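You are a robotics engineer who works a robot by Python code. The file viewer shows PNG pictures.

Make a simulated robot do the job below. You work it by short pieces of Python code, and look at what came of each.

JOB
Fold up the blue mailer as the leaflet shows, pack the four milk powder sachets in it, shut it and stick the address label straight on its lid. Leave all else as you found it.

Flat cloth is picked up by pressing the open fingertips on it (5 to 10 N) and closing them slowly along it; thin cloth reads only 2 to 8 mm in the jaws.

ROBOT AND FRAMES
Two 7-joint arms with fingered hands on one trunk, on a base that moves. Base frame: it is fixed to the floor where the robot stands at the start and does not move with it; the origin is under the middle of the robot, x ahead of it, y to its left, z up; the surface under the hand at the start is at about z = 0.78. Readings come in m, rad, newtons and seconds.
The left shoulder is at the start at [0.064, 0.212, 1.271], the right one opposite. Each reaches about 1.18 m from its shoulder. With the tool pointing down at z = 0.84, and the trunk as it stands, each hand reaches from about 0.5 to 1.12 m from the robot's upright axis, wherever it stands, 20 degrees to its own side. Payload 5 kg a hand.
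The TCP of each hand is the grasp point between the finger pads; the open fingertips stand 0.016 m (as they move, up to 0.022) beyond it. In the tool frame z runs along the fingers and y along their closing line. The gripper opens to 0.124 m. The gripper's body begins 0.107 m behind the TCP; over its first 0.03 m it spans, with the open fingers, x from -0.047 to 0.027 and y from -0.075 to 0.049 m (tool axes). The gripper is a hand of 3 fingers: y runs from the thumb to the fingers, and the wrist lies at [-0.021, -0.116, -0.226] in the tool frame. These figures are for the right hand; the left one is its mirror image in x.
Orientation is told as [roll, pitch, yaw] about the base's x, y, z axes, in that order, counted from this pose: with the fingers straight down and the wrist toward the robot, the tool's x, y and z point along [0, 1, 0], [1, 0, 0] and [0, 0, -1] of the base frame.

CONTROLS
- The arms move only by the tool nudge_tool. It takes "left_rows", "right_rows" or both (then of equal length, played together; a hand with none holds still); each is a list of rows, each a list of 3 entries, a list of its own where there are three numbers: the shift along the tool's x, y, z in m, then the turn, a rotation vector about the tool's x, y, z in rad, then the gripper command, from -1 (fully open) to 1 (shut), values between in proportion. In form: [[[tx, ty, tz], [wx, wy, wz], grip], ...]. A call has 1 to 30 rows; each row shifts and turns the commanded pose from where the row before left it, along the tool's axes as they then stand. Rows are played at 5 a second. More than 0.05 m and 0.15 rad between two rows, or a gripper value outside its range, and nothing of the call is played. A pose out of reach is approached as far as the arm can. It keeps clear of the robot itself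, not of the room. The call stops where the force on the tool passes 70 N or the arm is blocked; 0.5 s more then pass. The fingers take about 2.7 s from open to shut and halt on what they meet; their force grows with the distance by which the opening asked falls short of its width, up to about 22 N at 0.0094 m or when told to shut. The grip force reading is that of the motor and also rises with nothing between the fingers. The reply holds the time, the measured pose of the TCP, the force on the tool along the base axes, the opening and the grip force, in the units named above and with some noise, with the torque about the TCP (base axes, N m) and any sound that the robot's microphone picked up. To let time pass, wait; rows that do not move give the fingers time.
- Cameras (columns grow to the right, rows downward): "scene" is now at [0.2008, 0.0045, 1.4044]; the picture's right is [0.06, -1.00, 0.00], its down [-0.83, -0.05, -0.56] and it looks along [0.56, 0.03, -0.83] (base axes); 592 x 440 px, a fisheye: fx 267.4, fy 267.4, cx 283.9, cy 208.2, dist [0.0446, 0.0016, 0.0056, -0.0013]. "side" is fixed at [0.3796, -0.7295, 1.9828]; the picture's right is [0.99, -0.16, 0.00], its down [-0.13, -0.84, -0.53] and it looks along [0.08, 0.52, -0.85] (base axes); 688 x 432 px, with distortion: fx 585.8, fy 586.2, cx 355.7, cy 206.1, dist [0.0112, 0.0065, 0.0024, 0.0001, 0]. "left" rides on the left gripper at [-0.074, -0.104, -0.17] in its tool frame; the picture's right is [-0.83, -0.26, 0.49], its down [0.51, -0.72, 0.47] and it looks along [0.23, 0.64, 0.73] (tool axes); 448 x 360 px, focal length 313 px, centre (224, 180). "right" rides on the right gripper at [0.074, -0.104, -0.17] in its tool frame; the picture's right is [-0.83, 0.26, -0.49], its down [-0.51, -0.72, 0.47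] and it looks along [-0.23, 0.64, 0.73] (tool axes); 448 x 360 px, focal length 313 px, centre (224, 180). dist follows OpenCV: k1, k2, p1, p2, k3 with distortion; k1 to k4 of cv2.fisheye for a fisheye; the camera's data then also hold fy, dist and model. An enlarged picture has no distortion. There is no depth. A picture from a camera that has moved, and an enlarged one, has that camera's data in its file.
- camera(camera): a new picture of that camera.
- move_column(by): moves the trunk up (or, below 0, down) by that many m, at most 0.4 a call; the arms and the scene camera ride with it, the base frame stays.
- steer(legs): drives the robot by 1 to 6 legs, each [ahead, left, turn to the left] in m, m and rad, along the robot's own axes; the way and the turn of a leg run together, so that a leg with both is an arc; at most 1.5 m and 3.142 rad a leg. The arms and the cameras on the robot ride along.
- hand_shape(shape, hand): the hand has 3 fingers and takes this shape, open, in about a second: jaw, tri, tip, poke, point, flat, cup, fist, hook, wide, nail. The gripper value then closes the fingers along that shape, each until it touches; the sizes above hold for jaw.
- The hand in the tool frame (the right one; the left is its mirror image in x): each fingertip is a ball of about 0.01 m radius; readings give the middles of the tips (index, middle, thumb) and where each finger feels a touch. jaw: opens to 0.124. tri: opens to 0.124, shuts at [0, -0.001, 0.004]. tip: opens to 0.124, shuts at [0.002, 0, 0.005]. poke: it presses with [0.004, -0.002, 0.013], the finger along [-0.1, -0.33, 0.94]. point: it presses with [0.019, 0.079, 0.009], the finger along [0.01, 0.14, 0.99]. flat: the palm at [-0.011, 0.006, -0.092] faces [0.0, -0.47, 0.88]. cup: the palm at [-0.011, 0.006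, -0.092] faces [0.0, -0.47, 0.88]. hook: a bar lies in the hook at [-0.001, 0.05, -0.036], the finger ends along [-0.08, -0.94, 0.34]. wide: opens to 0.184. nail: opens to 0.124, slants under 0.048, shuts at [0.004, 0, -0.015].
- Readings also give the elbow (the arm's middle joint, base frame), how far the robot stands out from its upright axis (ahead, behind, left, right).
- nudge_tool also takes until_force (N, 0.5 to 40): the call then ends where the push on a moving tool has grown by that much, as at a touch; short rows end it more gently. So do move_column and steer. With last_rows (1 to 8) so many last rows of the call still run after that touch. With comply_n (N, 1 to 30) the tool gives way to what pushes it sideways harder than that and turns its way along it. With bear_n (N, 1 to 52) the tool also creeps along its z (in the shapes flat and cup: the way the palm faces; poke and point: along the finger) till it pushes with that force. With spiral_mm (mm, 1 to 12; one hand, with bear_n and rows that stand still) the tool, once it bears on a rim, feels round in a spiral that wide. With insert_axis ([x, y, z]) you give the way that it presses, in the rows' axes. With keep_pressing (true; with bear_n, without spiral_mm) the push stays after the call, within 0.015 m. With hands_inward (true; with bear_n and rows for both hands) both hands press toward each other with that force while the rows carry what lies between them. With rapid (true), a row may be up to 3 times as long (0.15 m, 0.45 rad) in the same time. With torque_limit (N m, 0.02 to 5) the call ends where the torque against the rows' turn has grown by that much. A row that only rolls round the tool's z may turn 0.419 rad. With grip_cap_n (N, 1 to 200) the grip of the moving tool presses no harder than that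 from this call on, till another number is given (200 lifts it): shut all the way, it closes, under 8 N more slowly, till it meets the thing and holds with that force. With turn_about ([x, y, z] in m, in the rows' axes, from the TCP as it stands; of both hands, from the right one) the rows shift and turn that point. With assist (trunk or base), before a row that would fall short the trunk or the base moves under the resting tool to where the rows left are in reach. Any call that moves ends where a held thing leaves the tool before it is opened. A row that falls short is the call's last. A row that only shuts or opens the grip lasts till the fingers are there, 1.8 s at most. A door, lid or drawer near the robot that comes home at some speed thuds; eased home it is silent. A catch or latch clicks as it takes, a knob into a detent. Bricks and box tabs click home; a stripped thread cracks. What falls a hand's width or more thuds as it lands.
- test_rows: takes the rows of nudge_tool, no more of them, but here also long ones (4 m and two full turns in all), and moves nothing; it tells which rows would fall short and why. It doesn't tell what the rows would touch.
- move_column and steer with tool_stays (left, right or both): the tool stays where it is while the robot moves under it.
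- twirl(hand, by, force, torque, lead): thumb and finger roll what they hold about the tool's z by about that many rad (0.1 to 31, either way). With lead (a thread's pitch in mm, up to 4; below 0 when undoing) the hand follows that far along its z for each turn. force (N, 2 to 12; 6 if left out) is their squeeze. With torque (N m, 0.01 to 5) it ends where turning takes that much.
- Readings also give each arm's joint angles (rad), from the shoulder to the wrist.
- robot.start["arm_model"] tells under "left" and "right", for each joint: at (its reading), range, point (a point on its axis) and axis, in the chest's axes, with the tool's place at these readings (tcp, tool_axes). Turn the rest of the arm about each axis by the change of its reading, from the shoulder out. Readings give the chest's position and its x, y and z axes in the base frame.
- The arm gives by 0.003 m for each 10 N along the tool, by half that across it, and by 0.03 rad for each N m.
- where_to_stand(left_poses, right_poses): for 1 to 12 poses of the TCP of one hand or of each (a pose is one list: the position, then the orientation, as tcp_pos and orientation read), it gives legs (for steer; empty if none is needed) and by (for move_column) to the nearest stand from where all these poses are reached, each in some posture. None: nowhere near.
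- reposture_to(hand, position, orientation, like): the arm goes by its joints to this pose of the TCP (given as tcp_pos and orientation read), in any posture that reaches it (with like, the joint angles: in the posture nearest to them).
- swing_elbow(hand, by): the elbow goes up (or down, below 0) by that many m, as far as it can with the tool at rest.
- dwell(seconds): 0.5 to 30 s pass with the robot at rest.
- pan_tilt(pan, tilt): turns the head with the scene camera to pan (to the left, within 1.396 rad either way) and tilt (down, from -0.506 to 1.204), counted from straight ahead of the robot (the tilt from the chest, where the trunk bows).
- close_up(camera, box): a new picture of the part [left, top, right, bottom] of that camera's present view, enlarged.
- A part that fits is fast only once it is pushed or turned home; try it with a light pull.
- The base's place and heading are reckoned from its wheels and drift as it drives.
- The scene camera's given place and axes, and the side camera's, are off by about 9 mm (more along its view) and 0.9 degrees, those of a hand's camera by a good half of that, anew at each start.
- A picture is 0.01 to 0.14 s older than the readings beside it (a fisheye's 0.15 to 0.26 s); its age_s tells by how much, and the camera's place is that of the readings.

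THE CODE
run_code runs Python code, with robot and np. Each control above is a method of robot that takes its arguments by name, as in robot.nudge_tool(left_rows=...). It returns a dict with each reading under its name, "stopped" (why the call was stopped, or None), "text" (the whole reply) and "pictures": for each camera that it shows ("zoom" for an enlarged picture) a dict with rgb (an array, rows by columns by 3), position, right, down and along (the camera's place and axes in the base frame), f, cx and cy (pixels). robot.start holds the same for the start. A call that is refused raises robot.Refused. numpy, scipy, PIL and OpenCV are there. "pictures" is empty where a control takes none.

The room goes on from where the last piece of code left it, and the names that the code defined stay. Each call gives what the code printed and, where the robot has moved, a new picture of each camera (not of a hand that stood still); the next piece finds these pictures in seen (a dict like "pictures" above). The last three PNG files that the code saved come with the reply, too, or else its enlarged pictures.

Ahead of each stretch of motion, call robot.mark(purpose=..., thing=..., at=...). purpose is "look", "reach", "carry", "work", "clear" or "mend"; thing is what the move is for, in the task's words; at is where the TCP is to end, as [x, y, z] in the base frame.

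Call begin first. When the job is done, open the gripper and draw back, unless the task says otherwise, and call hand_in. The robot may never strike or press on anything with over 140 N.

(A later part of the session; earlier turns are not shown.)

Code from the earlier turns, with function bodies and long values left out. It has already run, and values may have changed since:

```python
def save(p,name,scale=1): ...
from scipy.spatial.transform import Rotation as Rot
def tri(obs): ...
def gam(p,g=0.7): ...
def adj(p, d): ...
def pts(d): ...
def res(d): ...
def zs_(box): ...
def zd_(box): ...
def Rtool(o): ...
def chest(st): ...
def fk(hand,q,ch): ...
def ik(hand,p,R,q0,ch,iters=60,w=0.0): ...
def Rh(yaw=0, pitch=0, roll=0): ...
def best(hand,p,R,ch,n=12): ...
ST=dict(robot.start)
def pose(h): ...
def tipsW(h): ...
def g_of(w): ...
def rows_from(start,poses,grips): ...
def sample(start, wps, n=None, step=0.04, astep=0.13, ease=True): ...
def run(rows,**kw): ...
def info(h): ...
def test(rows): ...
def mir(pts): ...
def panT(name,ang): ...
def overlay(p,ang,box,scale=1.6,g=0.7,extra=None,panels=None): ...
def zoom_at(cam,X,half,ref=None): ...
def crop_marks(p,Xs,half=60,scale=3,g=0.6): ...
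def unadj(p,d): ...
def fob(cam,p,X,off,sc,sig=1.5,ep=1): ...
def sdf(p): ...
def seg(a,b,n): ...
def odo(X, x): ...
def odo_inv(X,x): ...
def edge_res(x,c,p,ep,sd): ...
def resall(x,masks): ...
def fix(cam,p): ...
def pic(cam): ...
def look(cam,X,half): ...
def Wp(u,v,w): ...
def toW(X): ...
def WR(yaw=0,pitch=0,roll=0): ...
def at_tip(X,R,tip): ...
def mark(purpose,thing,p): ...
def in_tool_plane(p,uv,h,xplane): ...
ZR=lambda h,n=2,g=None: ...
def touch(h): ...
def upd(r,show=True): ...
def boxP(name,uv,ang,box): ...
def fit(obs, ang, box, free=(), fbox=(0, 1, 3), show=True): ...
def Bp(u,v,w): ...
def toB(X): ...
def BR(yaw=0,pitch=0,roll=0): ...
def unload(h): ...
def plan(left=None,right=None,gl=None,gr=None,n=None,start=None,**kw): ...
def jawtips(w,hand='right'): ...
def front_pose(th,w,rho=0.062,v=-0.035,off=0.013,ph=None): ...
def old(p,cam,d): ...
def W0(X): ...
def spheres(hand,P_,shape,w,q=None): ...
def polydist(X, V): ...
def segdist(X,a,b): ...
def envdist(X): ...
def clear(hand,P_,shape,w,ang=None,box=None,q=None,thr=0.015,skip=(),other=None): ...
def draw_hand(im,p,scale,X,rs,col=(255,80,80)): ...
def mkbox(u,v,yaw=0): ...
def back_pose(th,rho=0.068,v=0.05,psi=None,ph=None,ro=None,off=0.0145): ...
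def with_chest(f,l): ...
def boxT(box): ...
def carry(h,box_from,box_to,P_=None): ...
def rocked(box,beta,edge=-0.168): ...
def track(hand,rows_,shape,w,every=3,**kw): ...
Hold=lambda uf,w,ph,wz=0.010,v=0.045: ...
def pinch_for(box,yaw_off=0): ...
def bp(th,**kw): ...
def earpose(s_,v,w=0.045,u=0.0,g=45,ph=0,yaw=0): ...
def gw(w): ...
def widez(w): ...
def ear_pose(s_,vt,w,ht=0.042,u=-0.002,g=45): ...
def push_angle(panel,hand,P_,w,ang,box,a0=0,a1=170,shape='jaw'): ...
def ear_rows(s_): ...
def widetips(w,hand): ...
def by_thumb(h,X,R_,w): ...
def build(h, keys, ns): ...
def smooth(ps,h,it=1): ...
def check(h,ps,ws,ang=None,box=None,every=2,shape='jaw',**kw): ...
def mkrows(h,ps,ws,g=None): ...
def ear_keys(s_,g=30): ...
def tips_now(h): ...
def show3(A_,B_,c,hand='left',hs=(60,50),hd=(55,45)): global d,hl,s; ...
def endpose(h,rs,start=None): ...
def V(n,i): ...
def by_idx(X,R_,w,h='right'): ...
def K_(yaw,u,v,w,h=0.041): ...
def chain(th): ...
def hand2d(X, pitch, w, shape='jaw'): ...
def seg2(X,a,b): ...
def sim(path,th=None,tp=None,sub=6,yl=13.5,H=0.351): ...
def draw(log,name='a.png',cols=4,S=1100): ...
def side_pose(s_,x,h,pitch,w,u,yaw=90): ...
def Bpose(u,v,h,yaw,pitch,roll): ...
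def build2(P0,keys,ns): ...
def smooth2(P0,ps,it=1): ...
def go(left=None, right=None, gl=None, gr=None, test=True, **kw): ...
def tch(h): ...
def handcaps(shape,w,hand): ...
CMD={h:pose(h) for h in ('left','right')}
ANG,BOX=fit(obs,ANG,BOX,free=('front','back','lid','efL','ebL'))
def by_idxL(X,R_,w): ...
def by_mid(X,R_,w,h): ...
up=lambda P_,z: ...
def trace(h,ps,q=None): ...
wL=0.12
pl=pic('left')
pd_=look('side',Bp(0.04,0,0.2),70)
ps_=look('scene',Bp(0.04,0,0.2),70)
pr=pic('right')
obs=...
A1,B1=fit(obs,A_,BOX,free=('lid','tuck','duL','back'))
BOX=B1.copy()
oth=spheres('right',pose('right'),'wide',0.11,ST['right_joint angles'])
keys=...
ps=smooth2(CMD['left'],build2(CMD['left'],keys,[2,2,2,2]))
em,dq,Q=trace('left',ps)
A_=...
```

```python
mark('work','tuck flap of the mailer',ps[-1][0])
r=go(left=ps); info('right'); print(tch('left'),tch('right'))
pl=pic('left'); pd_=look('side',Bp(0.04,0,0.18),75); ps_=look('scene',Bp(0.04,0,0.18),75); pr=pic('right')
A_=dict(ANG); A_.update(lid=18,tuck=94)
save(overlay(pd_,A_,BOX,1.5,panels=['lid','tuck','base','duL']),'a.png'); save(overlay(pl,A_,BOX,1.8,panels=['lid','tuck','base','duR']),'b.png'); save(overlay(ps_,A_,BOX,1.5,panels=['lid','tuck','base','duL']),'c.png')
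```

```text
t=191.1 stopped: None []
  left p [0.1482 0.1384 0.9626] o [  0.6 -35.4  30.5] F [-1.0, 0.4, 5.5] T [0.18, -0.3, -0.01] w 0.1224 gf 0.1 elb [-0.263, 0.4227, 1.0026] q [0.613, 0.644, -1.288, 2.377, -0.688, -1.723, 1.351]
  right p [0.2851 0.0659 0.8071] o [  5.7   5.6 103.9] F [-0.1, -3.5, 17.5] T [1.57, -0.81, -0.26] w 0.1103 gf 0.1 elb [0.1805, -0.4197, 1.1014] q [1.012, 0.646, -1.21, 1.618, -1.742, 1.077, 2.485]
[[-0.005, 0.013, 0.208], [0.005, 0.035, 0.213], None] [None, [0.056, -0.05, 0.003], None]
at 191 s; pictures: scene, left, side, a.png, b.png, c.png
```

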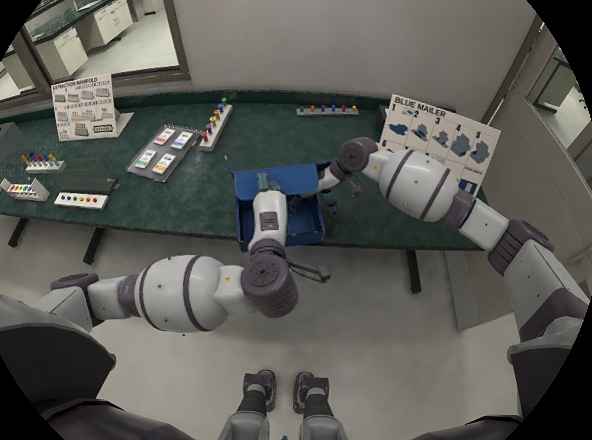

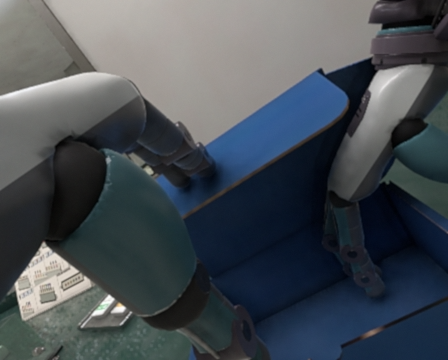

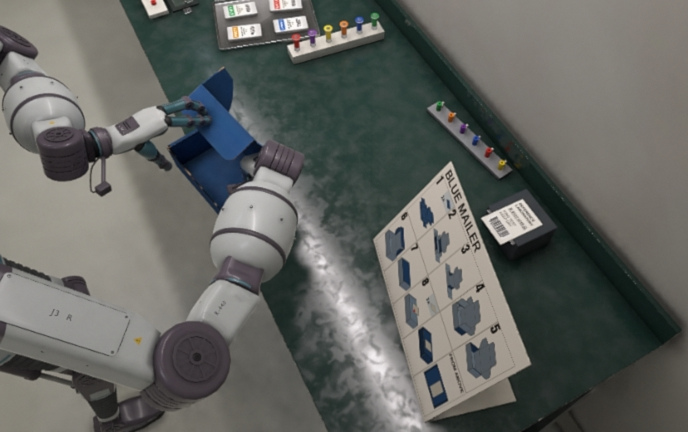

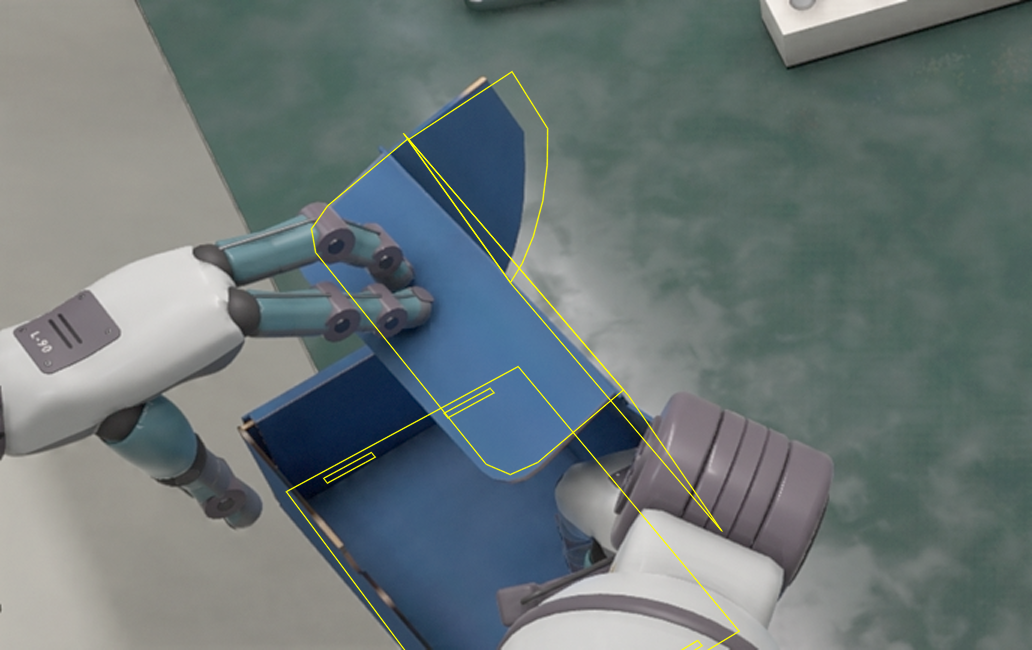

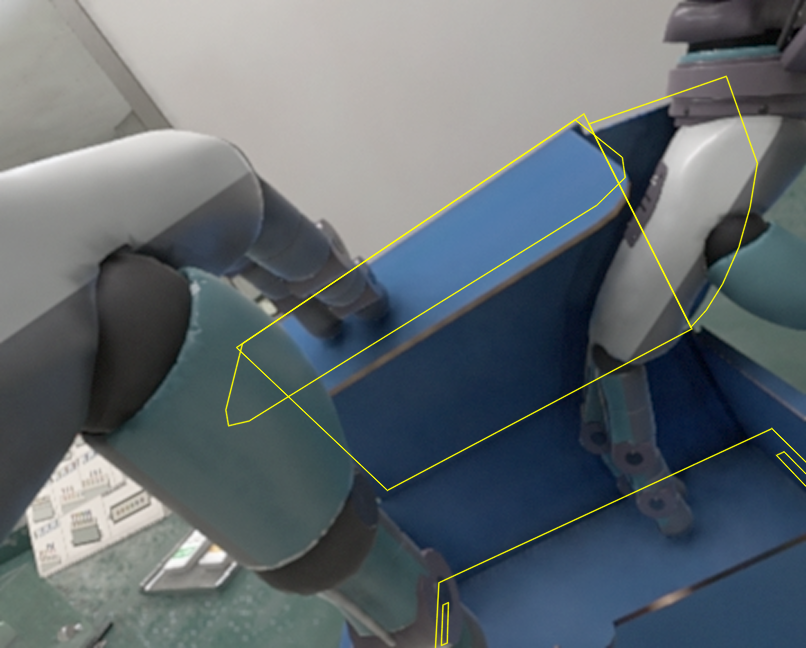

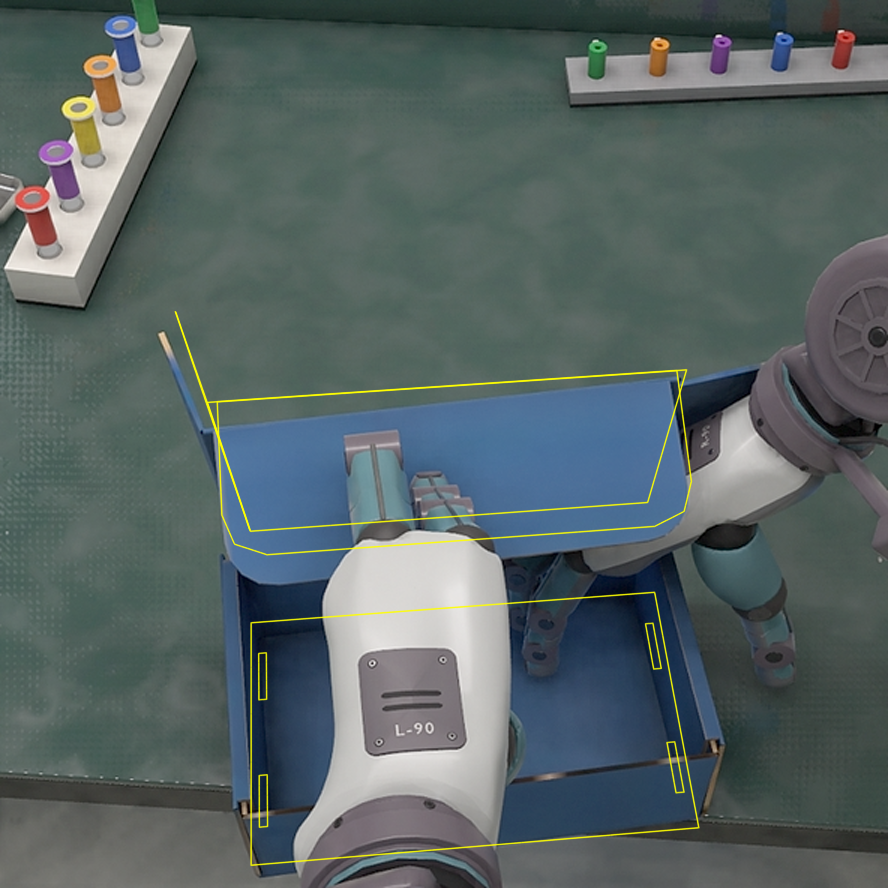

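```python
obs=[(pd_,1.5,'duL',V('duL',6),(485,78)),(pd_,1.5,'duL',V('duL',5),(524,133)),(pd_,1.5,'tuck',V('tuck',7),(622,397)),(pd_,1.5,'tuck',V('tuck',5),(515,481)),(pd_,1.5,'tuck',V('tuck',4),(492,477)),(pd_,1.5,'front',V('front',1),(240,427)),
(ps_,1.5,'duL',V('duL',6),(163,333)),(ps_,1.5,'tuck',V('tuck',0),(217,428)),(ps_,1.5,'tuck',V('tuck',7),(672,380)),(ps_,1.5,'tuck',V('tuck',3),(262,584)),(ps_,1.5,'front',V('front',1),(236,812)),(ps_,1.5,'front',V('front',2),(721,748)),(ps_,1.5,'base',V('base',3),(708,812)),
(pl,1.8,'tuck',V('tuck',7),(572,127)),(pl,1.8,'tuck',V('tuck',4),(600,225))]
A1,B1=fit(obs,A_,BOX,free=('lid','tuck','duL','back'))
save(overlay(pd_,A1,B1,1.5),'a.png'); save(overlay(pr,A1,B1,1.8),'b.png'); save(overlay(ps_,A1,B1,1.5),'c.png')
```

```text
res [[-1, -2], [-1, -3], [-4, -7], [0, 4], [-1, -1], [2, -2], [2, -2], [-5, 0], [-1, -4], [11, 1], [9, 2], [-3, 2], [-5, 0], [0, -1], [11, -2]]
box W [-0.1148  0.0441  0.002 ] yaw 12.0 [] {'front': 86.6, 'back': 89.2, 'efL': 90.0, 'efR': 90.0, 'lid': 17.6, 'duL': -76.9, 'duR': -15.0, 'ebL': 90.0, 'ebR': 90.0, 'outR': 90.0, 'spR': 92.0, 'inR': 88.0, 'outL': 90.0, 'spL': 92.0, 'inL': 88.0, 'tuck': 97.6}
at 191 s; pictures: a.png, b.png, c.png
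```

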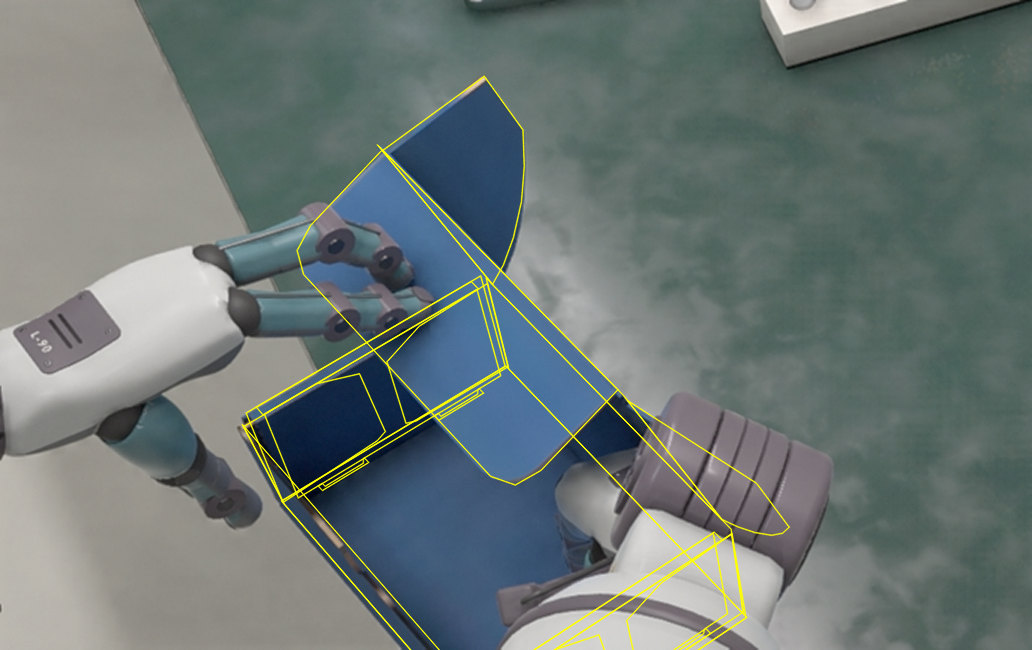

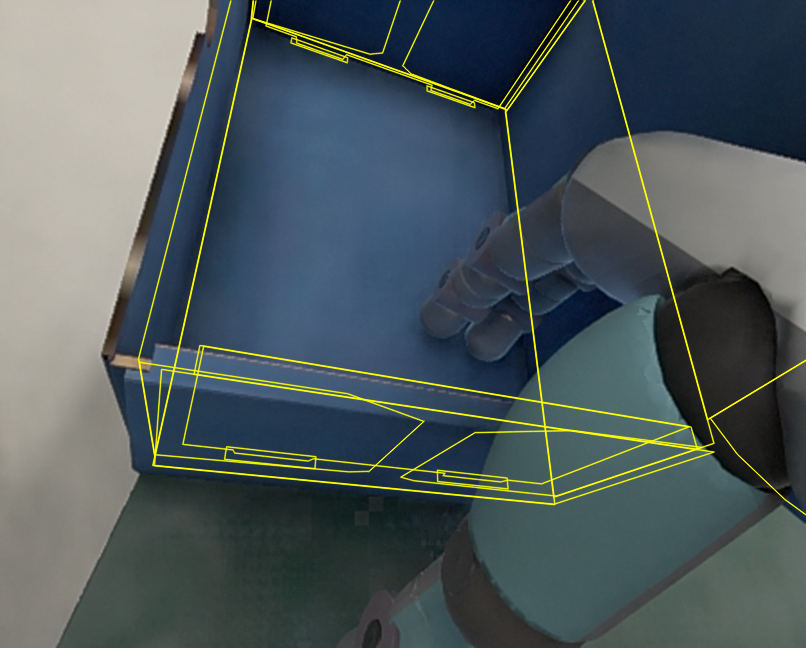

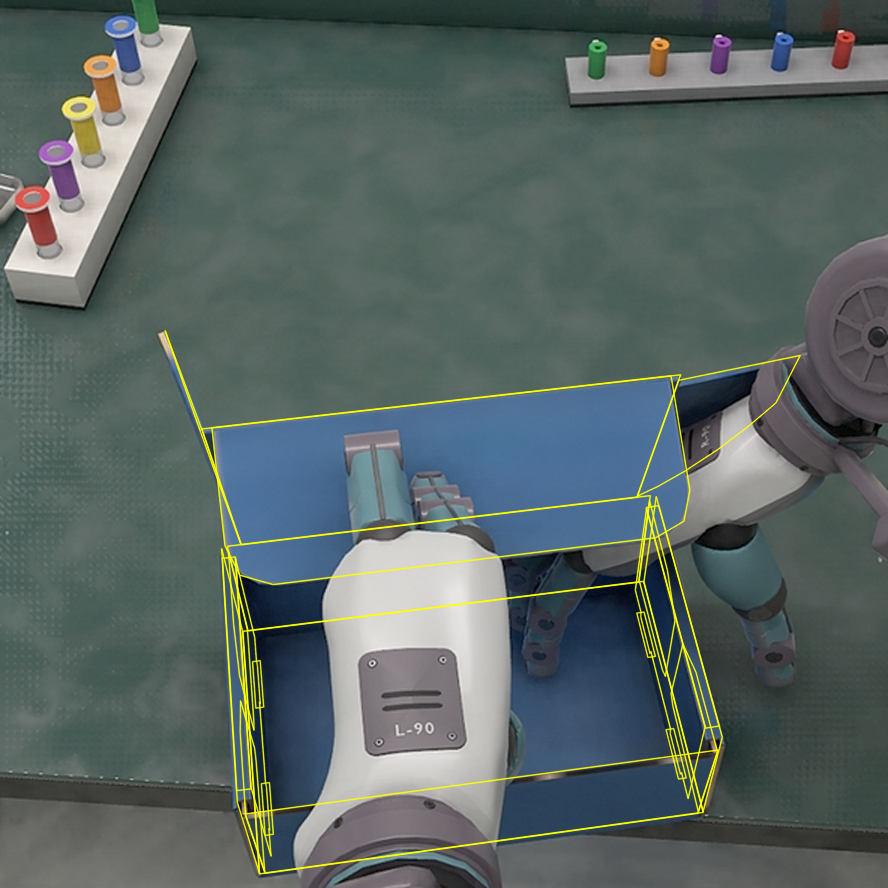

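```python
BOX=B1.copy(); ANG.update({k_:A1[k_] for k_ in ('lid','tuck','duL','back')})
def lidP(s,a,n,L,side=1,back=87.5):
    A_=dict(ANG); A_['lid']=L; A_['back']=back; R_,t_=panT('lid',A_)
    return boxP('lid',(159.9+s*1000,side*(110.48+a*1000)),A_,BOX)[0]+n*(Rot.from_euler('z',BOX[3]).as_matrix()@R_[:,2])
def flapc(th,rho,d=0.0135):
    t=np.radians(th); return rho*np.cos(t)+d*np.sin(t), rho*np.sin(t)-d*np.cos(t)
def by_th(X,R_,w,h='left'): return at_tip(X,R_,jawtips(w,h)[2])
wD=0.042
# (theta, rho, s, lid, yaw, pitch, roll)
K=[(-88,0.055,0.105,7,-10,0,0),(-55,0.056,0.103,8,-10,2,-8),(-20,0.056,0.098,12,-8,5,-24),(15,0.056,0.092,15,-5,8,-42),(50,0.054,0.086,15,-2,8,-58),(85,0.049,0.082,12,0,5,-70)]
keysD=[by_th(lidP(s,*flapc(th,rho),L),BR(y,p,ro),wD) for th,rho,s,L,y,p,ro in K]
keysD+=[by_th(lidP(0.082,a,0.049,10),BR(0,3,-75),wD) for a in (-0.015,-0.045)]
q=ST['left_joint angles']; oth=spheres('right',pose('right'),'wide',0.11,ST['right_joint angles'])
for P_,L,th in zip(keysD,[k[3] for k in K]+[10,10],[-77]+[k[0] for k in K[1:]]+[120,144]):
    for P2 in build2((P_[0],P_[1]),[P_],[1]): q,e=ik('left',*P2,q,chest(ST))
    A_=dict(ANG); A_.update(lid=L,tuck=65,duL=th,back=87.5)
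    print(toB(P_[0]+P_[1]@jawtips(wD,'left')[2]).round(3),'e%.3f'%e,q.round(2),push_angle('duL','left',P_,wD,A_,BOX,-100,th+40),clear('left',P_,'jaw',wD,A_,BOX,q,other=oth))
```

```text
[0.129 0.099 0.192] e0.000 [ 0.98  0.78 -0.93  1.94  0.56 -1.4   0.96] (np.float64(-82.0), np.str_('th1')) ['duL/th1 3']
[0.126 0.132 0.191] e0.000 [ 0.88  0.89 -0.85  1.98  0.63 -1.22  0.98] (np.float64(-41.0), np.str_('th1')) ['duL/th1 -12']
[0.097 0.158 0.185] e0.000 [ 0.67  1.04 -0.72  2.05  0.7  -0.89  1.12] (np.float64(-7.0), np.str_('th1')) ['duL/th1 -14']
[0.061 0.168 0.173] e0.000 [ 0.37  1.12 -0.57  2.08  0.61 -0.53  1.39] (np.float64(21.0), np.str_('th1')) ['duL/th1 -9']
[0.032 0.156 0.16 ] e0.000 [ 0.14  1.05 -0.43  2.06  0.5  -0.28  1.57] (np.float64(51.0), np.str_('th0')) ['duL/th0 -1']
[0.022 0.128 0.156] e0.000 [ 0.13  0.99 -0.47  2.    0.55 -0.1   1.6 ] (np.float64(86.0), np.str_('th0')) ['lid/idx0 11', 'duL/th0 -1']
[0.023 0.095 0.158] e0.000 [ 0.22  0.95 -0.57  1.96  0.59 -0.04  1.61] (np.float64(124.0), np.str_('th0')) ['lid/mid0 -2', 'duL/th0 -3']
[0.023 0.065 0.158] e0.000 [ 0.23  0.88 -0.57  1.97  0.56 -0.1   1.59] (np.float64(184.0), np.str_('mid0')) ['lid/mid0 -2', 'duL/th0 -2']
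at 191 s; pictures: none, as the robot has not moved
```

```python
def LR(L,yaw=0,pitch=0,roll=0,back=87.5): return Rot.from_euler('z',BOX[3]).as_matrix()@Rot.from_euler('y',-(L+back-90),degrees=True).as_matrix()@Rh(yaw,pitch,roll)
print((Rot.from_euler('y',-10,degrees=True).as_matrix()@[0,0,1]).round(3))
wD=0.044
K=[(-93,0.055,0.105,7,-10,-4,-3),(-55,0.055,0.102,8,-10,-5,-16),(-20,0.054,0.096,12,-8,-6,-34),(15,0.054,0.09,15,-5,-3,-50),(50,0.053,0.085,15,-2,2,-63),(85,0.049,0.082,12,0,5,-72)]
keysD=[by_th(lidP(s,*flapc(th,rho),L),LR(L,y,p,ro),wD) for th,rho,s,L,y,p,ro in K]
keysD+=[by_th(lidP(0.082,a,n,10),LR(10,0,p,-76),wD) for a,n,p in ((-0.015,0.048,3),(-0.045,0.048,0))]
T1=by_idxL(Bp(0.012,0.025,0.285),BR(-4,22,0),0.11); T2=by_idxL(Bp(0.085,0.05,0.315),BR(-8,6,0),0.075); T3=by_th(Bp(0.108,0.08,0.27),BR(-10,0,0),wD)
psT=smooth2(CMD['left'],build2(CMD['left'],[T1,T2,T3,keysD[0]],[3,3,3,3]))
wsT=list(np.interp(np.arange(12),[0,1,8,11],[0.124,0.124,wD,wD]))
A_=dict(ANG); A_.update(lid=8,tuck=60,back=87.5)
q=ST['left_joint angles']
for P_,w in zip(psT,wsT):
    q,e=ik('left',*P_,q,chest(ST)); print([toB(P_[0]+P_[1]@jawtips(w,'left')[i]).round(3) for i in (0,2)],'e%.3f'%e,q.round(2),clear('left',P_,'jaw',w,A_,BOX,q,other=oth))
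for P_,L,th in zip(keysD,[k[3] for k in K]+[10,10],[-77]+[k[0] for k in K[1:]]+[120,144]):
    q,e=ik('left',*P_,q,chest(ST))
    A_=dict(ANG); A_.update(lid=L,tuck=65,duL=th,back=87.5)
    print(toB(P_[0]+P_[1]@jawtips(wD,'left')[2]).round(3),'e%.3f'%e,q.round(2),push_angle('duL','left',P_,wD,A_,BOX,-100,th+20),clear('left',P_,'jaw',wD,A_,BOX,q,other=oth))
```

```text
[-0.174  0.     0.985]
[array([0.004, 0.017, 0.245]), array([-0.121,  0.031,  0.173])] e0.000 [ 0.65  0.65 -1.21  2.45 -0.52 -1.76  1.29] ['tuck/mid0 -11']
[array([0.011, 0.021, 0.267]), array([-0.118,  0.037,  0.204])] e0.000 [ 0.69  0.65 -1.13  2.49 -0.35 -1.8   1.24] ['tuck/idx0 -4']
[array([0.019, 0.026, 0.283]), array([-0.104,  0.043,  0.235])] e0.005 [ 0.74  0.64 -1.03  2.49 -0.17 -1.83  1.18] ['tuck/idx0 14']
[array([0.038, 0.033, 0.294]), array([-0.077,  0.052,  0.261])] e0.000 [ 0.78  0.66 -0.92  2.48  0.05 -1.84  1.14] []
[array([0.063, 0.041, 0.304]), array([-0.044,  0.062,  0.284])] e0.000 [ 0.84  0.67 -0.81  2.41  0.25 -1.83  1.09] []
[array([0.088, 0.048, 0.308]), array([-0.009,  0.07 ,  0.298])] e0.000 [ 0.88  0.67 -0.75  2.33  0.4  -1.81  1.03] []
[array([0.115, 0.053, 0.299]), array([0.029, 0.075, 0.295])] e0.000 [ 0.9   0.67 -0.72  2.23  0.47 -1.76  0.97] []
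[array([0.142, 0.057, 0.284]), array([0.069, 0.077, 0.283])] e0.000 [ 0.91  0.67 -0.72  2.13  0.51 -1.7   0.92] []
[array([0.163, 0.061, 0.266]), array([0.101, 0.08 , 0.267])] e0.000 [ 0.92  0.67 -0.72  2.05  0.53 -1.64  0.87] []
[array([0.177, 0.065, 0.243]), array([0.115, 0.085, 0.244])] e0.000 [ 0.9   0.67 -0.72  2.    0.53 -1.58  0.85] []
[array([0.183, 0.07 , 0.217]), array([0.121, 0.089, 0.218])] e0.000 [ 0.86  0.68 -0.72  1.97  0.51 -1.51  0.85] []
[array([0.19 , 0.074, 0.191]), array([0.128, 0.094, 0.192])] e0.000 [ 0.83  0.69 -0.72  1.94  0.5  -1.45  0.84] ['duL/th1 7']
[0.128 0.094 0.192] e0.000 [ 0.83  0.69 -0.72  1.94  0.5  -1.45  0.84] (np.float64(-87.0), np.str_('th1')) ['duL/th1 7']
[0.125 0.131 0.19 ] e0.000 [ 0.7   0.8  -0.58  1.95  0.71 -1.21  0.81] (np.float64(-40.0), np.str_('th1')) ['duL/th1 -14']
[0.097 0.157 0.183] e0.000 [ 0.47  0.91 -0.43  1.97  0.95 -0.85  0.77] (np.float64(-8.0), np.str_('th1')) ['duL/th1 -14']
[0.062 0.166 0.171] e0.000 [ 0.22  0.97 -0.33  1.99  1.15 -0.45  0.68] (np.float64(20.0), np.str_('th1')) ['duL/th1 -7']
[0.033 0.155 0.159] e0.000 [ 0.14  1.04 -0.45  1.98  1.4  -0.04  0.56] (np.float64(51.0), np.str_('th0')) ['duL/th0 -1']
[0.022 0.128 0.156] e0.000 [ 0.21  1.04 -0.64  1.96  1.41  0.18  0.67] (np.float64(86.0), np.str_('th0')) ['lid/idx0 12', 'duL/th0 -1']
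[0.024 0.095 0.158] e0.000 [ 0.32  1.02 -0.75  1.93  1.32  0.18  0.84] (np.float64(124.0), np.str_('th0')) ['lid/idx0 3', 'duL/th0 -4']
[0.024 0.065 0.158] e0.000 [ 0.39  0.98 -0.8   1.92  1.29  0.13  0.85] (np.float64(146.0), np.str_('th0')) ['lid/idx0 3', 'duL/th0 -3']
at 191 s; pictures: none, as the robot has not moved
```

```python
K=[(-93,0.055,0.105,7,-10,-4,-3),(-58,0.055,0.102,8,-10,-5,-15),(-24,0.054,0.096,12,-8,-6,-30),(13,0.054,0.09,15,-5,-3,-43),(50,0.053,0.085,15,-2,2,-51),(85,0.049,0.082,12,0,5,-55)]
keysD=[by_th(lidP(s,*flapc(th,rho),L),LR(L,y,p,ro),wD) for th,rho,s,L,y,p,ro in K]
keysD+=[by_th(lidP(0.082,a,n,10),LR(10,0,p,-56),wD) for a,n,p in ((-0.015,0.048,3),(-0.045,0.048,0))]
T1=by_idxL(Bp(0.012,0.02,0.287),BR(-2,30,0),0.115); T2=by_idxL(Bp(0.085,0.045,0.322),BR(-8,12,0),0.075); T3=by_th(Bp(0.108,0.08,0.27),BR(-10,0,0),wD)
psT=smooth2(CMD['left'],build2(CMD['left'],[T1,T2,T3,keysD[0]],[3,3,3,3]))
wsT=list(np.interp(np.arange(12),[0,1,9,11],[0.124,0.124,wD,wD]))
A_=dict(ANG); A_.update(lid=8,tuck=60,back=87.5)
q=ST['left_joint angles']
for P_,w in zip(psT,wsT):
    q,e=ik('left',*P_,q,chest(ST)); print([toB(P_[0]+P_[1]@jawtips(w,'left')[i]).round(3) for i in (0,2)],'e%.3f'%e,q.round(2),clear('left',P_,'jaw',w,A_,BOX,q,other=oth))
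for P_,L,th in zip(keysD,[k[3] for k in K]+[10,10],[-77]+[k[0] for k in K[1:]]+[120,144]):
    q,e=ik('left',*P_,q,chest(ST))
    A_=dict(ANG); A_.update(lid=L,tuck=65,duL=th,back=87.5)
    print(toB(P_[0]+P_[1]@jawtips(wD,'left')[2]).round(3),'e%.3f'%e,q.round(2),push_angle('duL','left',P_,wD,A_,BOX,-100,th+20),clear('left',P_,'jaw',wD,A_,BOX,q,other=oth,thr=0.025))
mark('reach','left dust flap of the lid',psT[-1][0])
R0c=CMD['right']; psR=[(R0c[0]+[0,0,-0.003*min(1,(i+1)/8)],R0c[1]) for i in range(10)]
r=go(left=psT[:10],right=psR,gl=[g_of(w) for w in wsT[:10]]); print(tch('left'),tch('right'))
pl=pic('left'); pd_=look('side',Bp(0.04,0,0.18),75); ps_=look('scene',Bp(0.04,0,0.18),75)
A_=dict(ANG); A_.update(lid=8,tuck=62,back=87.5)
save(overlay(pd_,A_,BOX,1.5,panels=['lid','tuck','base','duL']),'a.png'); save(overlay(pl,A_,BOX,1.8,panels=['lid','tuck','base','duL']),'b.png'); save(overlay(ps_,A_,BOX,1.5,panels=['lid','tuck','base','duL']),'c.png')
```

```text
[array([0.003, 0.016, 0.246]), array([-0.119,  0.028,  0.168])] e0.000 [ 0.64  0.65 -1.24  2.43 -0.59 -1.75  1.31] ['tuck/mid0 -10']
[array([0.009, 0.018, 0.268]), array([-0.114,  0.03 ,  0.193])] e0.000 [ 0.67  0.64 -1.19  2.46 -0.51 -1.79  1.26] ['tuck/idx0 -4']
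[array([0.018, 0.021, 0.285]), array([-0.1  ,  0.035,  0.221])] e0.000 [ 0.71  0.64 -1.12  2.49 -0.38 -1.81  1.22] ['tuck/idx0 15']
[array([0.039, 0.028, 0.298]), array([-0.075,  0.044,  0.249])] e0.000 [ 0.76  0.66 -1.01  2.48 -0.16 -1.8   1.18] []
[array([0.064, 0.036, 0.31 ]), array([-0.044,  0.056,  0.276])] e0.000 [ 0.82  0.68 -0.89  2.44  0.09 -1.78  1.12] []
[array([0.09 , 0.043, 0.315]), array([-0.01 ,  0.066,  0.294])] e0.000 [ 0.87  0.69 -0.8   2.36  0.29 -1.76  1.06] []
[array([0.118, 0.049, 0.304]), array([0.027, 0.072, 0.292])] e0.000 [ 0.9   0.7  -0.76  2.26  0.41 -1.71  1.  ] []
[array([0.147, 0.054, 0.286]), array([0.065, 0.076, 0.282])] e0.000 [ 0.92  0.69 -0.75  2.15  0.48 -1.67  0.94] []
[array([0.168, 0.06 , 0.266]), array([0.096, 0.081, 0.266])] e0.000 [ 0.93  0.68 -0.74  2.05  0.53 -1.62  0.89] []
[array([0.177, 0.065, 0.243]), array([0.115, 0.085, 0.244])] e0.000 [ 0.91  0.69 -0.74  2.    0.54 -1.57  0.87] []
[array([0.183, 0.07 , 0.217]), array([0.121, 0.089, 0.218])] e0.000 [ 0.88  0.69 -0.75  1.97  0.52 -1.5   0.86] []
[array([0.19 , 0.074, 0.191]), array([0.128, 0.094, 0.192])] e0.000 [ 0.85  0.7  -0.75  1.94  0.51 -1.43  0.86] ['duL/th1 7']
[0.128 0.094 0.192] e0.000 [ 0.85  0.7  -0.75  1.94  0.51 -1.43  0.86] (np.float64(-87.0), np.str_('th1')) ['lid/th2 22', 'tuck/th2 23', 'duL/th1 7']
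[0.126 0.128 0.19 ] e0.000 [ 0.73  0.81 -0.62  1.95  0.7  -1.22  0.83] (np.float64(-43.0), np.str_('th1')) ['duL/th1 -13']
[0.1   0.154 0.183] e0.000 [ 0.52  0.92 -0.49  1.98  0.87 -0.9   0.83] (np.float64(-11.0), np.str_('th1')) ['duL/th1 -15']
[0.064 0.166 0.171] e0.000 [ 0.26  0.99 -0.36  2.03  0.91 -0.55  0.87] (np.float64(19.0), np.str_('th1')) ['duL/th1 -8']
[0.033 0.155 0.159] e0.000 [ 0.06  0.9  -0.25  2.08  0.76 -0.38  0.98] (np.float64(51.0), np.str_('th0')) ['duL/th0 -1']
[0.022 0.128 0.156] e0.000 [ 0.01  0.76 -0.2   2.1   0.67 -0.41  1.03] (np.float64(86.0), np.str_('th0')) ['lid/idx0 10', 'duL/th0 -1']
[0.024 0.095 0.158] e0.000 [ 0.09  0.73 -0.26  2.09  0.69 -0.49  1.05] (np.float64(124.0), np.str_('th0')) ['lid/idx0 3', 'duL/th0 -4']
[0.024 0.065 0.158] e0.000 [ 0.16  0.71 -0.32  2.07  0.7  -0.54  1.04] (np.float64(146.0), np.str_('th0')) ['lid/mid0 3', 'tuck/idx2 24', 'duL/th0 -3']
t=194.5 stopped: None []
  left p [0.2989 0.2986 1.0194] o [-0.1  0.  22. ] F [-0.4, -0.5, -0.5] T [-0.03, 0.01, 0.0] w 0.0447 gf 0.0 elb [-0.1785, 0.4759, 1.0898] q [0.902, 0.675, -0.747, 1.995, 0.52, -1.566, 0.862]
  right p [0.2842 0.0683 0.8073] o [  7.1   5.2 104.3] F [0.7, -3.0, 25.0] T [1.61, -0.1, -0.02] w 0.1094 gf 0.1 elb [0.1807, -0.4157, 1.1003] q [1.014, 0.635, -1.204, 1.595, -1.714, 1.087, 2.466]
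[] [None, [0.049, -0.055, 0.002], None]
at 195 s; pictures: scene, left, side, a.png, b.png, c.png
```

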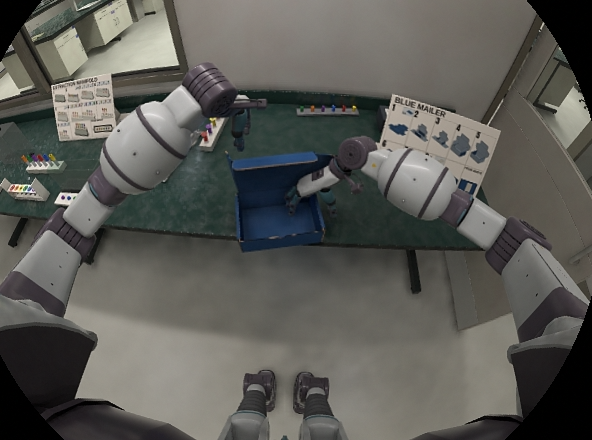

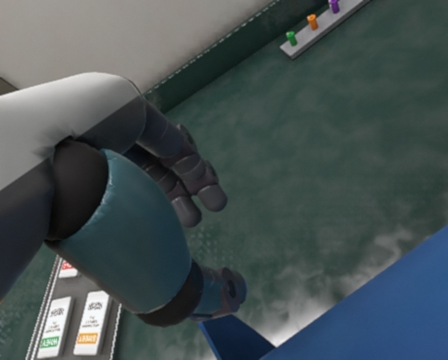

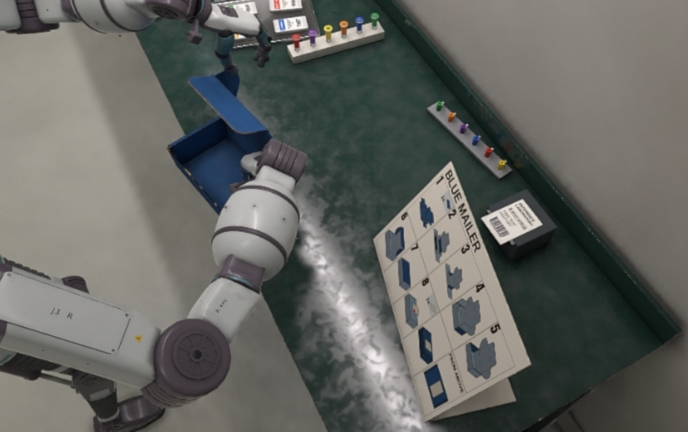

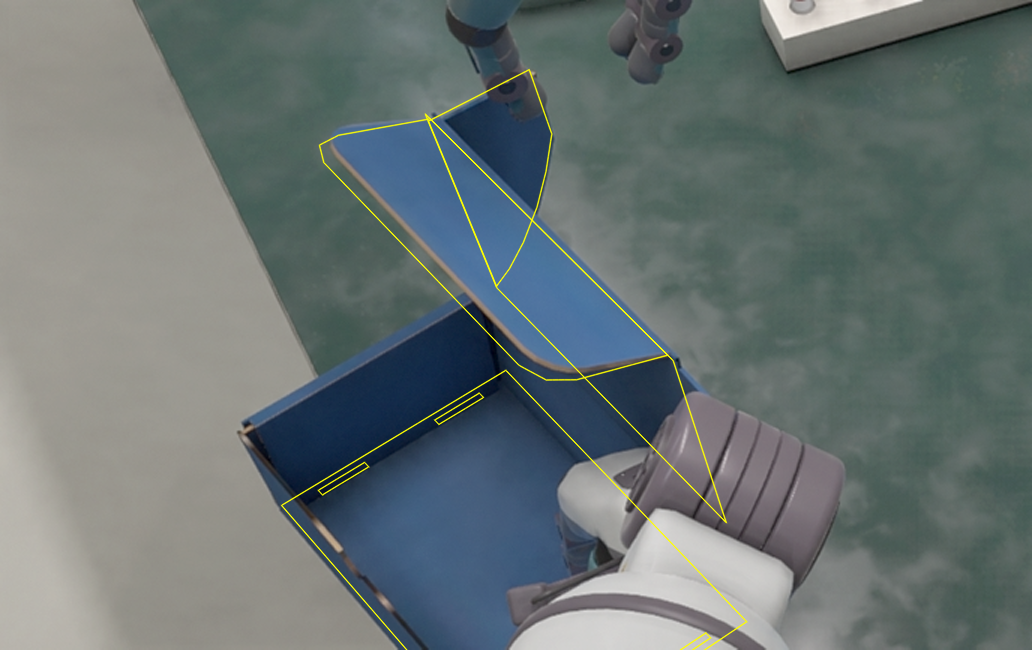

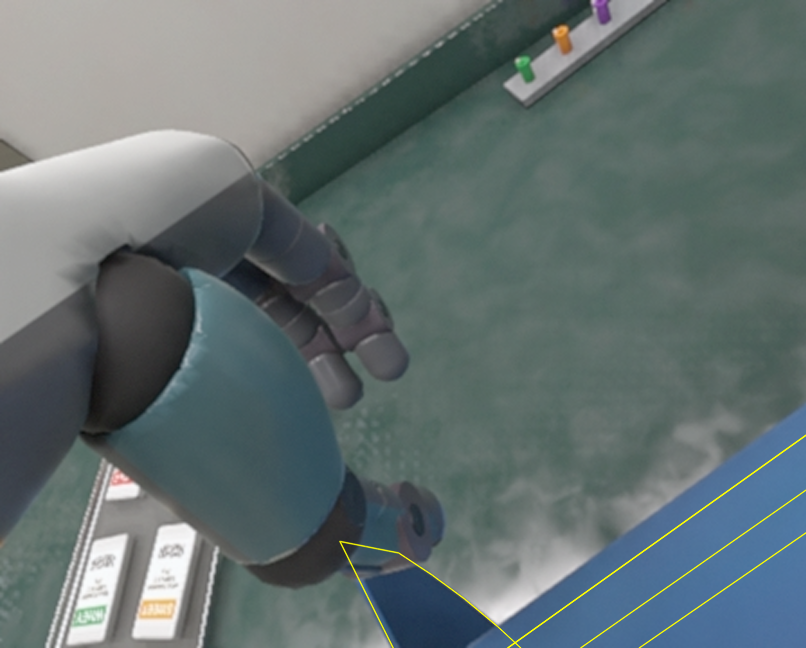

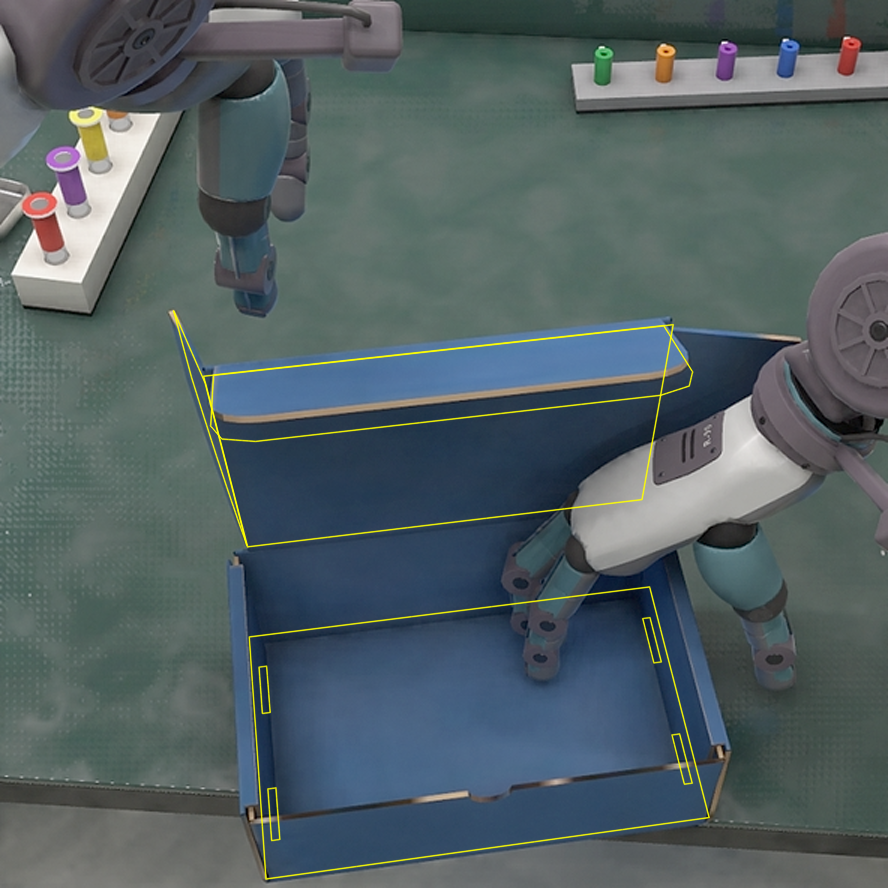

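```python
ps=smooth2(CMD['left'],build2(CMD['left'],keysD[:6],[2,3,3,3,3,3]))
mark('work','left dust flap of the lid',ps[-1][0])
r=go(left=ps,gl=g_of(wD)); info('right'); print(tch('left'),tch('right'))
pl=pic('left'); pd_=look('side',Bp(0.04,0,0.16),80); ps_=look('scene',Bp(0.04,0.02,0.16),80)
A_=dict(ANG); A_.update(lid=12,tuck=55,back=87.5,duL=86)
save(overlay(pd_,A_,BOX,1.5,panels=['lid','tuck','base','duL']),'a.png'); save(overlay(pl,A_,BOX,1.8,panels=['lid','tuck','base','duL']),'b.png'); save(overlay(ps_,A_,BOX,1.5,panels=['lid','tuck','base','duL']),'c.png')
```

```text
t=198.5 stopped: None []
  left p [0.1889 0.2952 0.9403] o [-55.  -12.2  36.2] F [-0.5, 1.3, 0.0] T [-0.01, -0.03, -0.05] w 0.0435 gf 0.1 elb [-0.4749, 0.4088, 1.0062] q [0.009, 0.744, -0.19, 2.098, 0.679, -0.433, 1.002]
  right p [0.2836 0.0683 0.8074] o [  7.2   5.1 104.4] F [-0.3, -6.4, 24.7] T [1.59, -0.04, -0.02] w 0.1095 gf 0.0 elb [0.1825, -0.4115, 1.098] q [1.014, 0.637, -1.204, 1.597, -1.714, 1.089, 2.468]
[None, None, [0.017, 0.115, 0.145]] [None, [0.05, -0.054, 0.002], None]
at 199 s; pictures: scene, left, side, a.png, b.png, c.png
```

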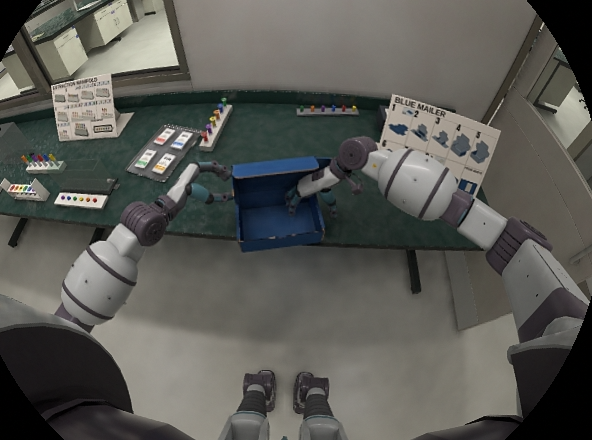

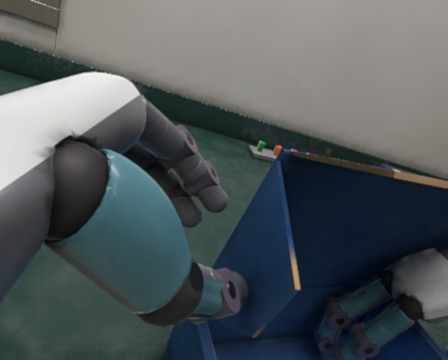

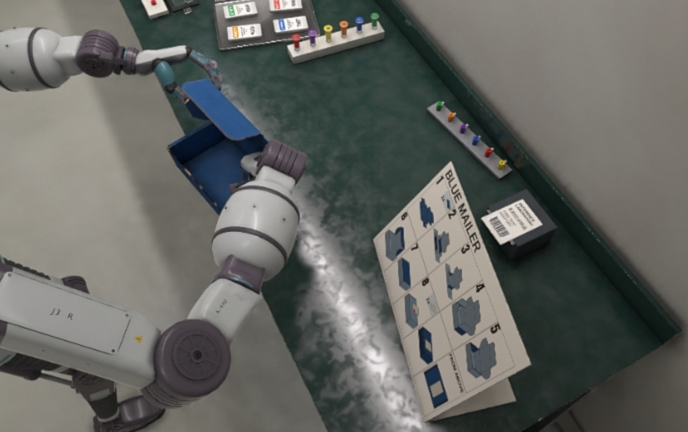

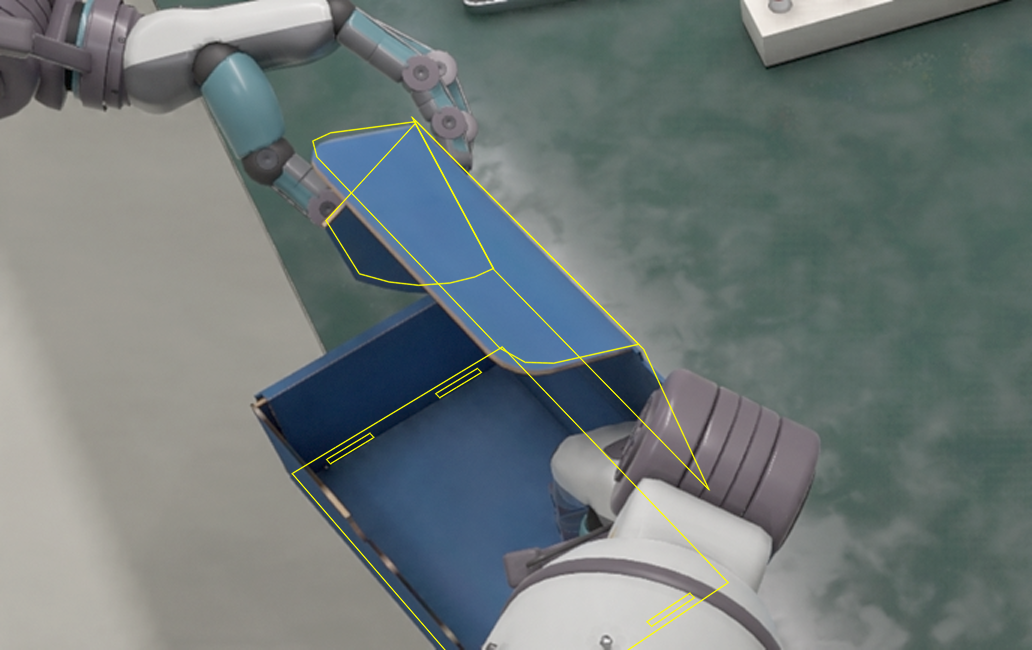

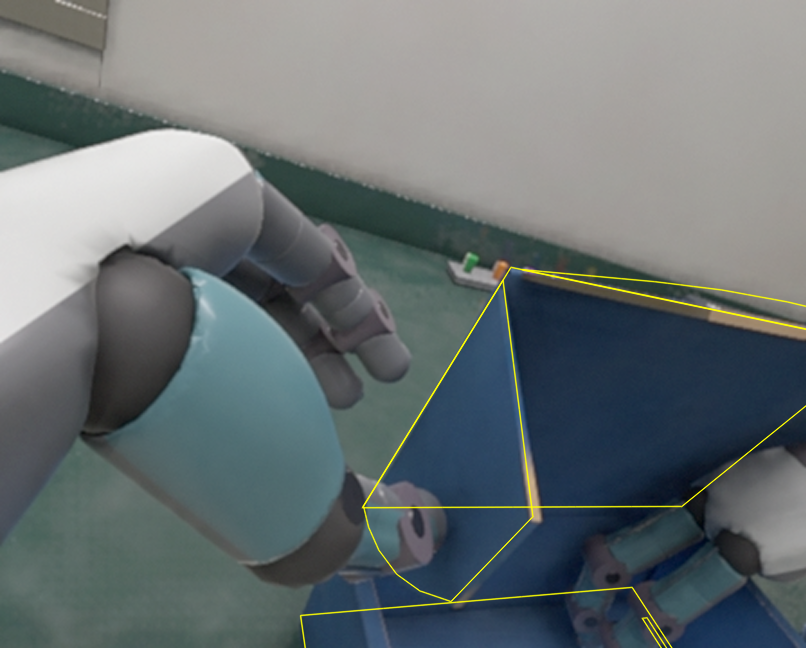

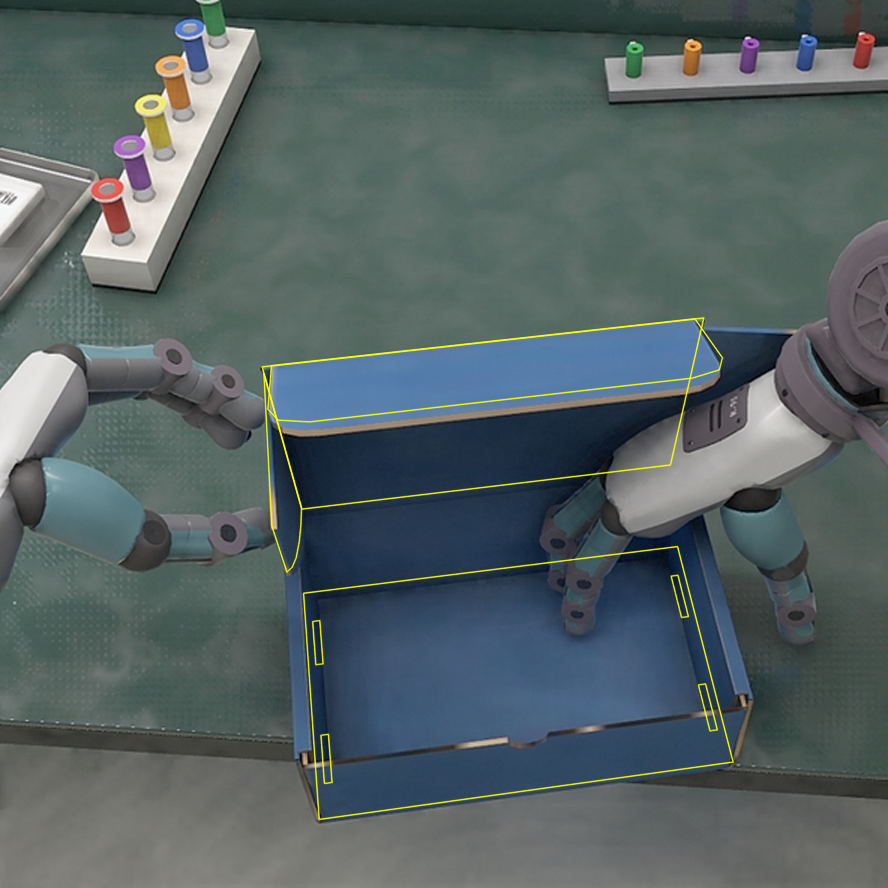

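```python
k2=[by_th(lidP(0.086,a,n,11),LR(11,0,p,-56),wD) for a,n,p in ((-0.015,0.047,3),(-0.04,0.048,0))]
ps=smooth2(CMD['left'],build2(CMD['left'],k2,[3,3]))
mark('work','left dust flap of the lid',ps[-1][0])
r=go(left=ps,gl=g_of(wD)); info('right'); print(tch('left'),tch('right'))
pl=pic('left'); pd_=look('side',Bp(0.04,0,0.16),80); ps_=look('scene',Bp(0.04,0.02,0.16),80)
A_=dict(ANG); A_.update(lid=10,tuck=58,back=87.5,duL=141)
save(overlay(pd_,A_,BOX,1.5,panels=['lid','tuck','base','duL']),'a.png'); save(overlay(pl,A_,BOX,1.8,g=0.55,panels=['lid','tuck','base','duL']),'b.png'); save(overlay(ps_,A_,BOX,1.5,g=0.55,panels=['lid','tuck','base','duL']),'c.png')
```

```text
t=200.2 stopped: None []
  left p [0.2231 0.2444 0.9424] o [-55.2  -8.4  32. ] F [-1.6, 1.5, 0.7] T [0.01, 0.01, -0.01] w 0.0443 gf 0.1 elb [-0.427, 0.4062, 0.9868] q [0.14, 0.693, -0.298, 2.077, 0.703, -0.543, 1.002]
  right p [0.2839 0.0685 0.8075] o [  7.2   5.1 104.4] F [1.3, -4.5, 26.0] T [1.63, -0.06, -0.04] w 0.1095 gf 0.0 elb [0.1825, -0.4149, 1.0996] q [1.014, 0.637, -1.204, 1.597, -1.716, 1.089, 2.47]
[[0.075, 0.064, 0.17], None, [0.029, 0.064, 0.155]] [None, [0.049, -0.054, 0.004], None]
at 200 s; pictures: scene, left, side, a.png, b.png, c.png
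```

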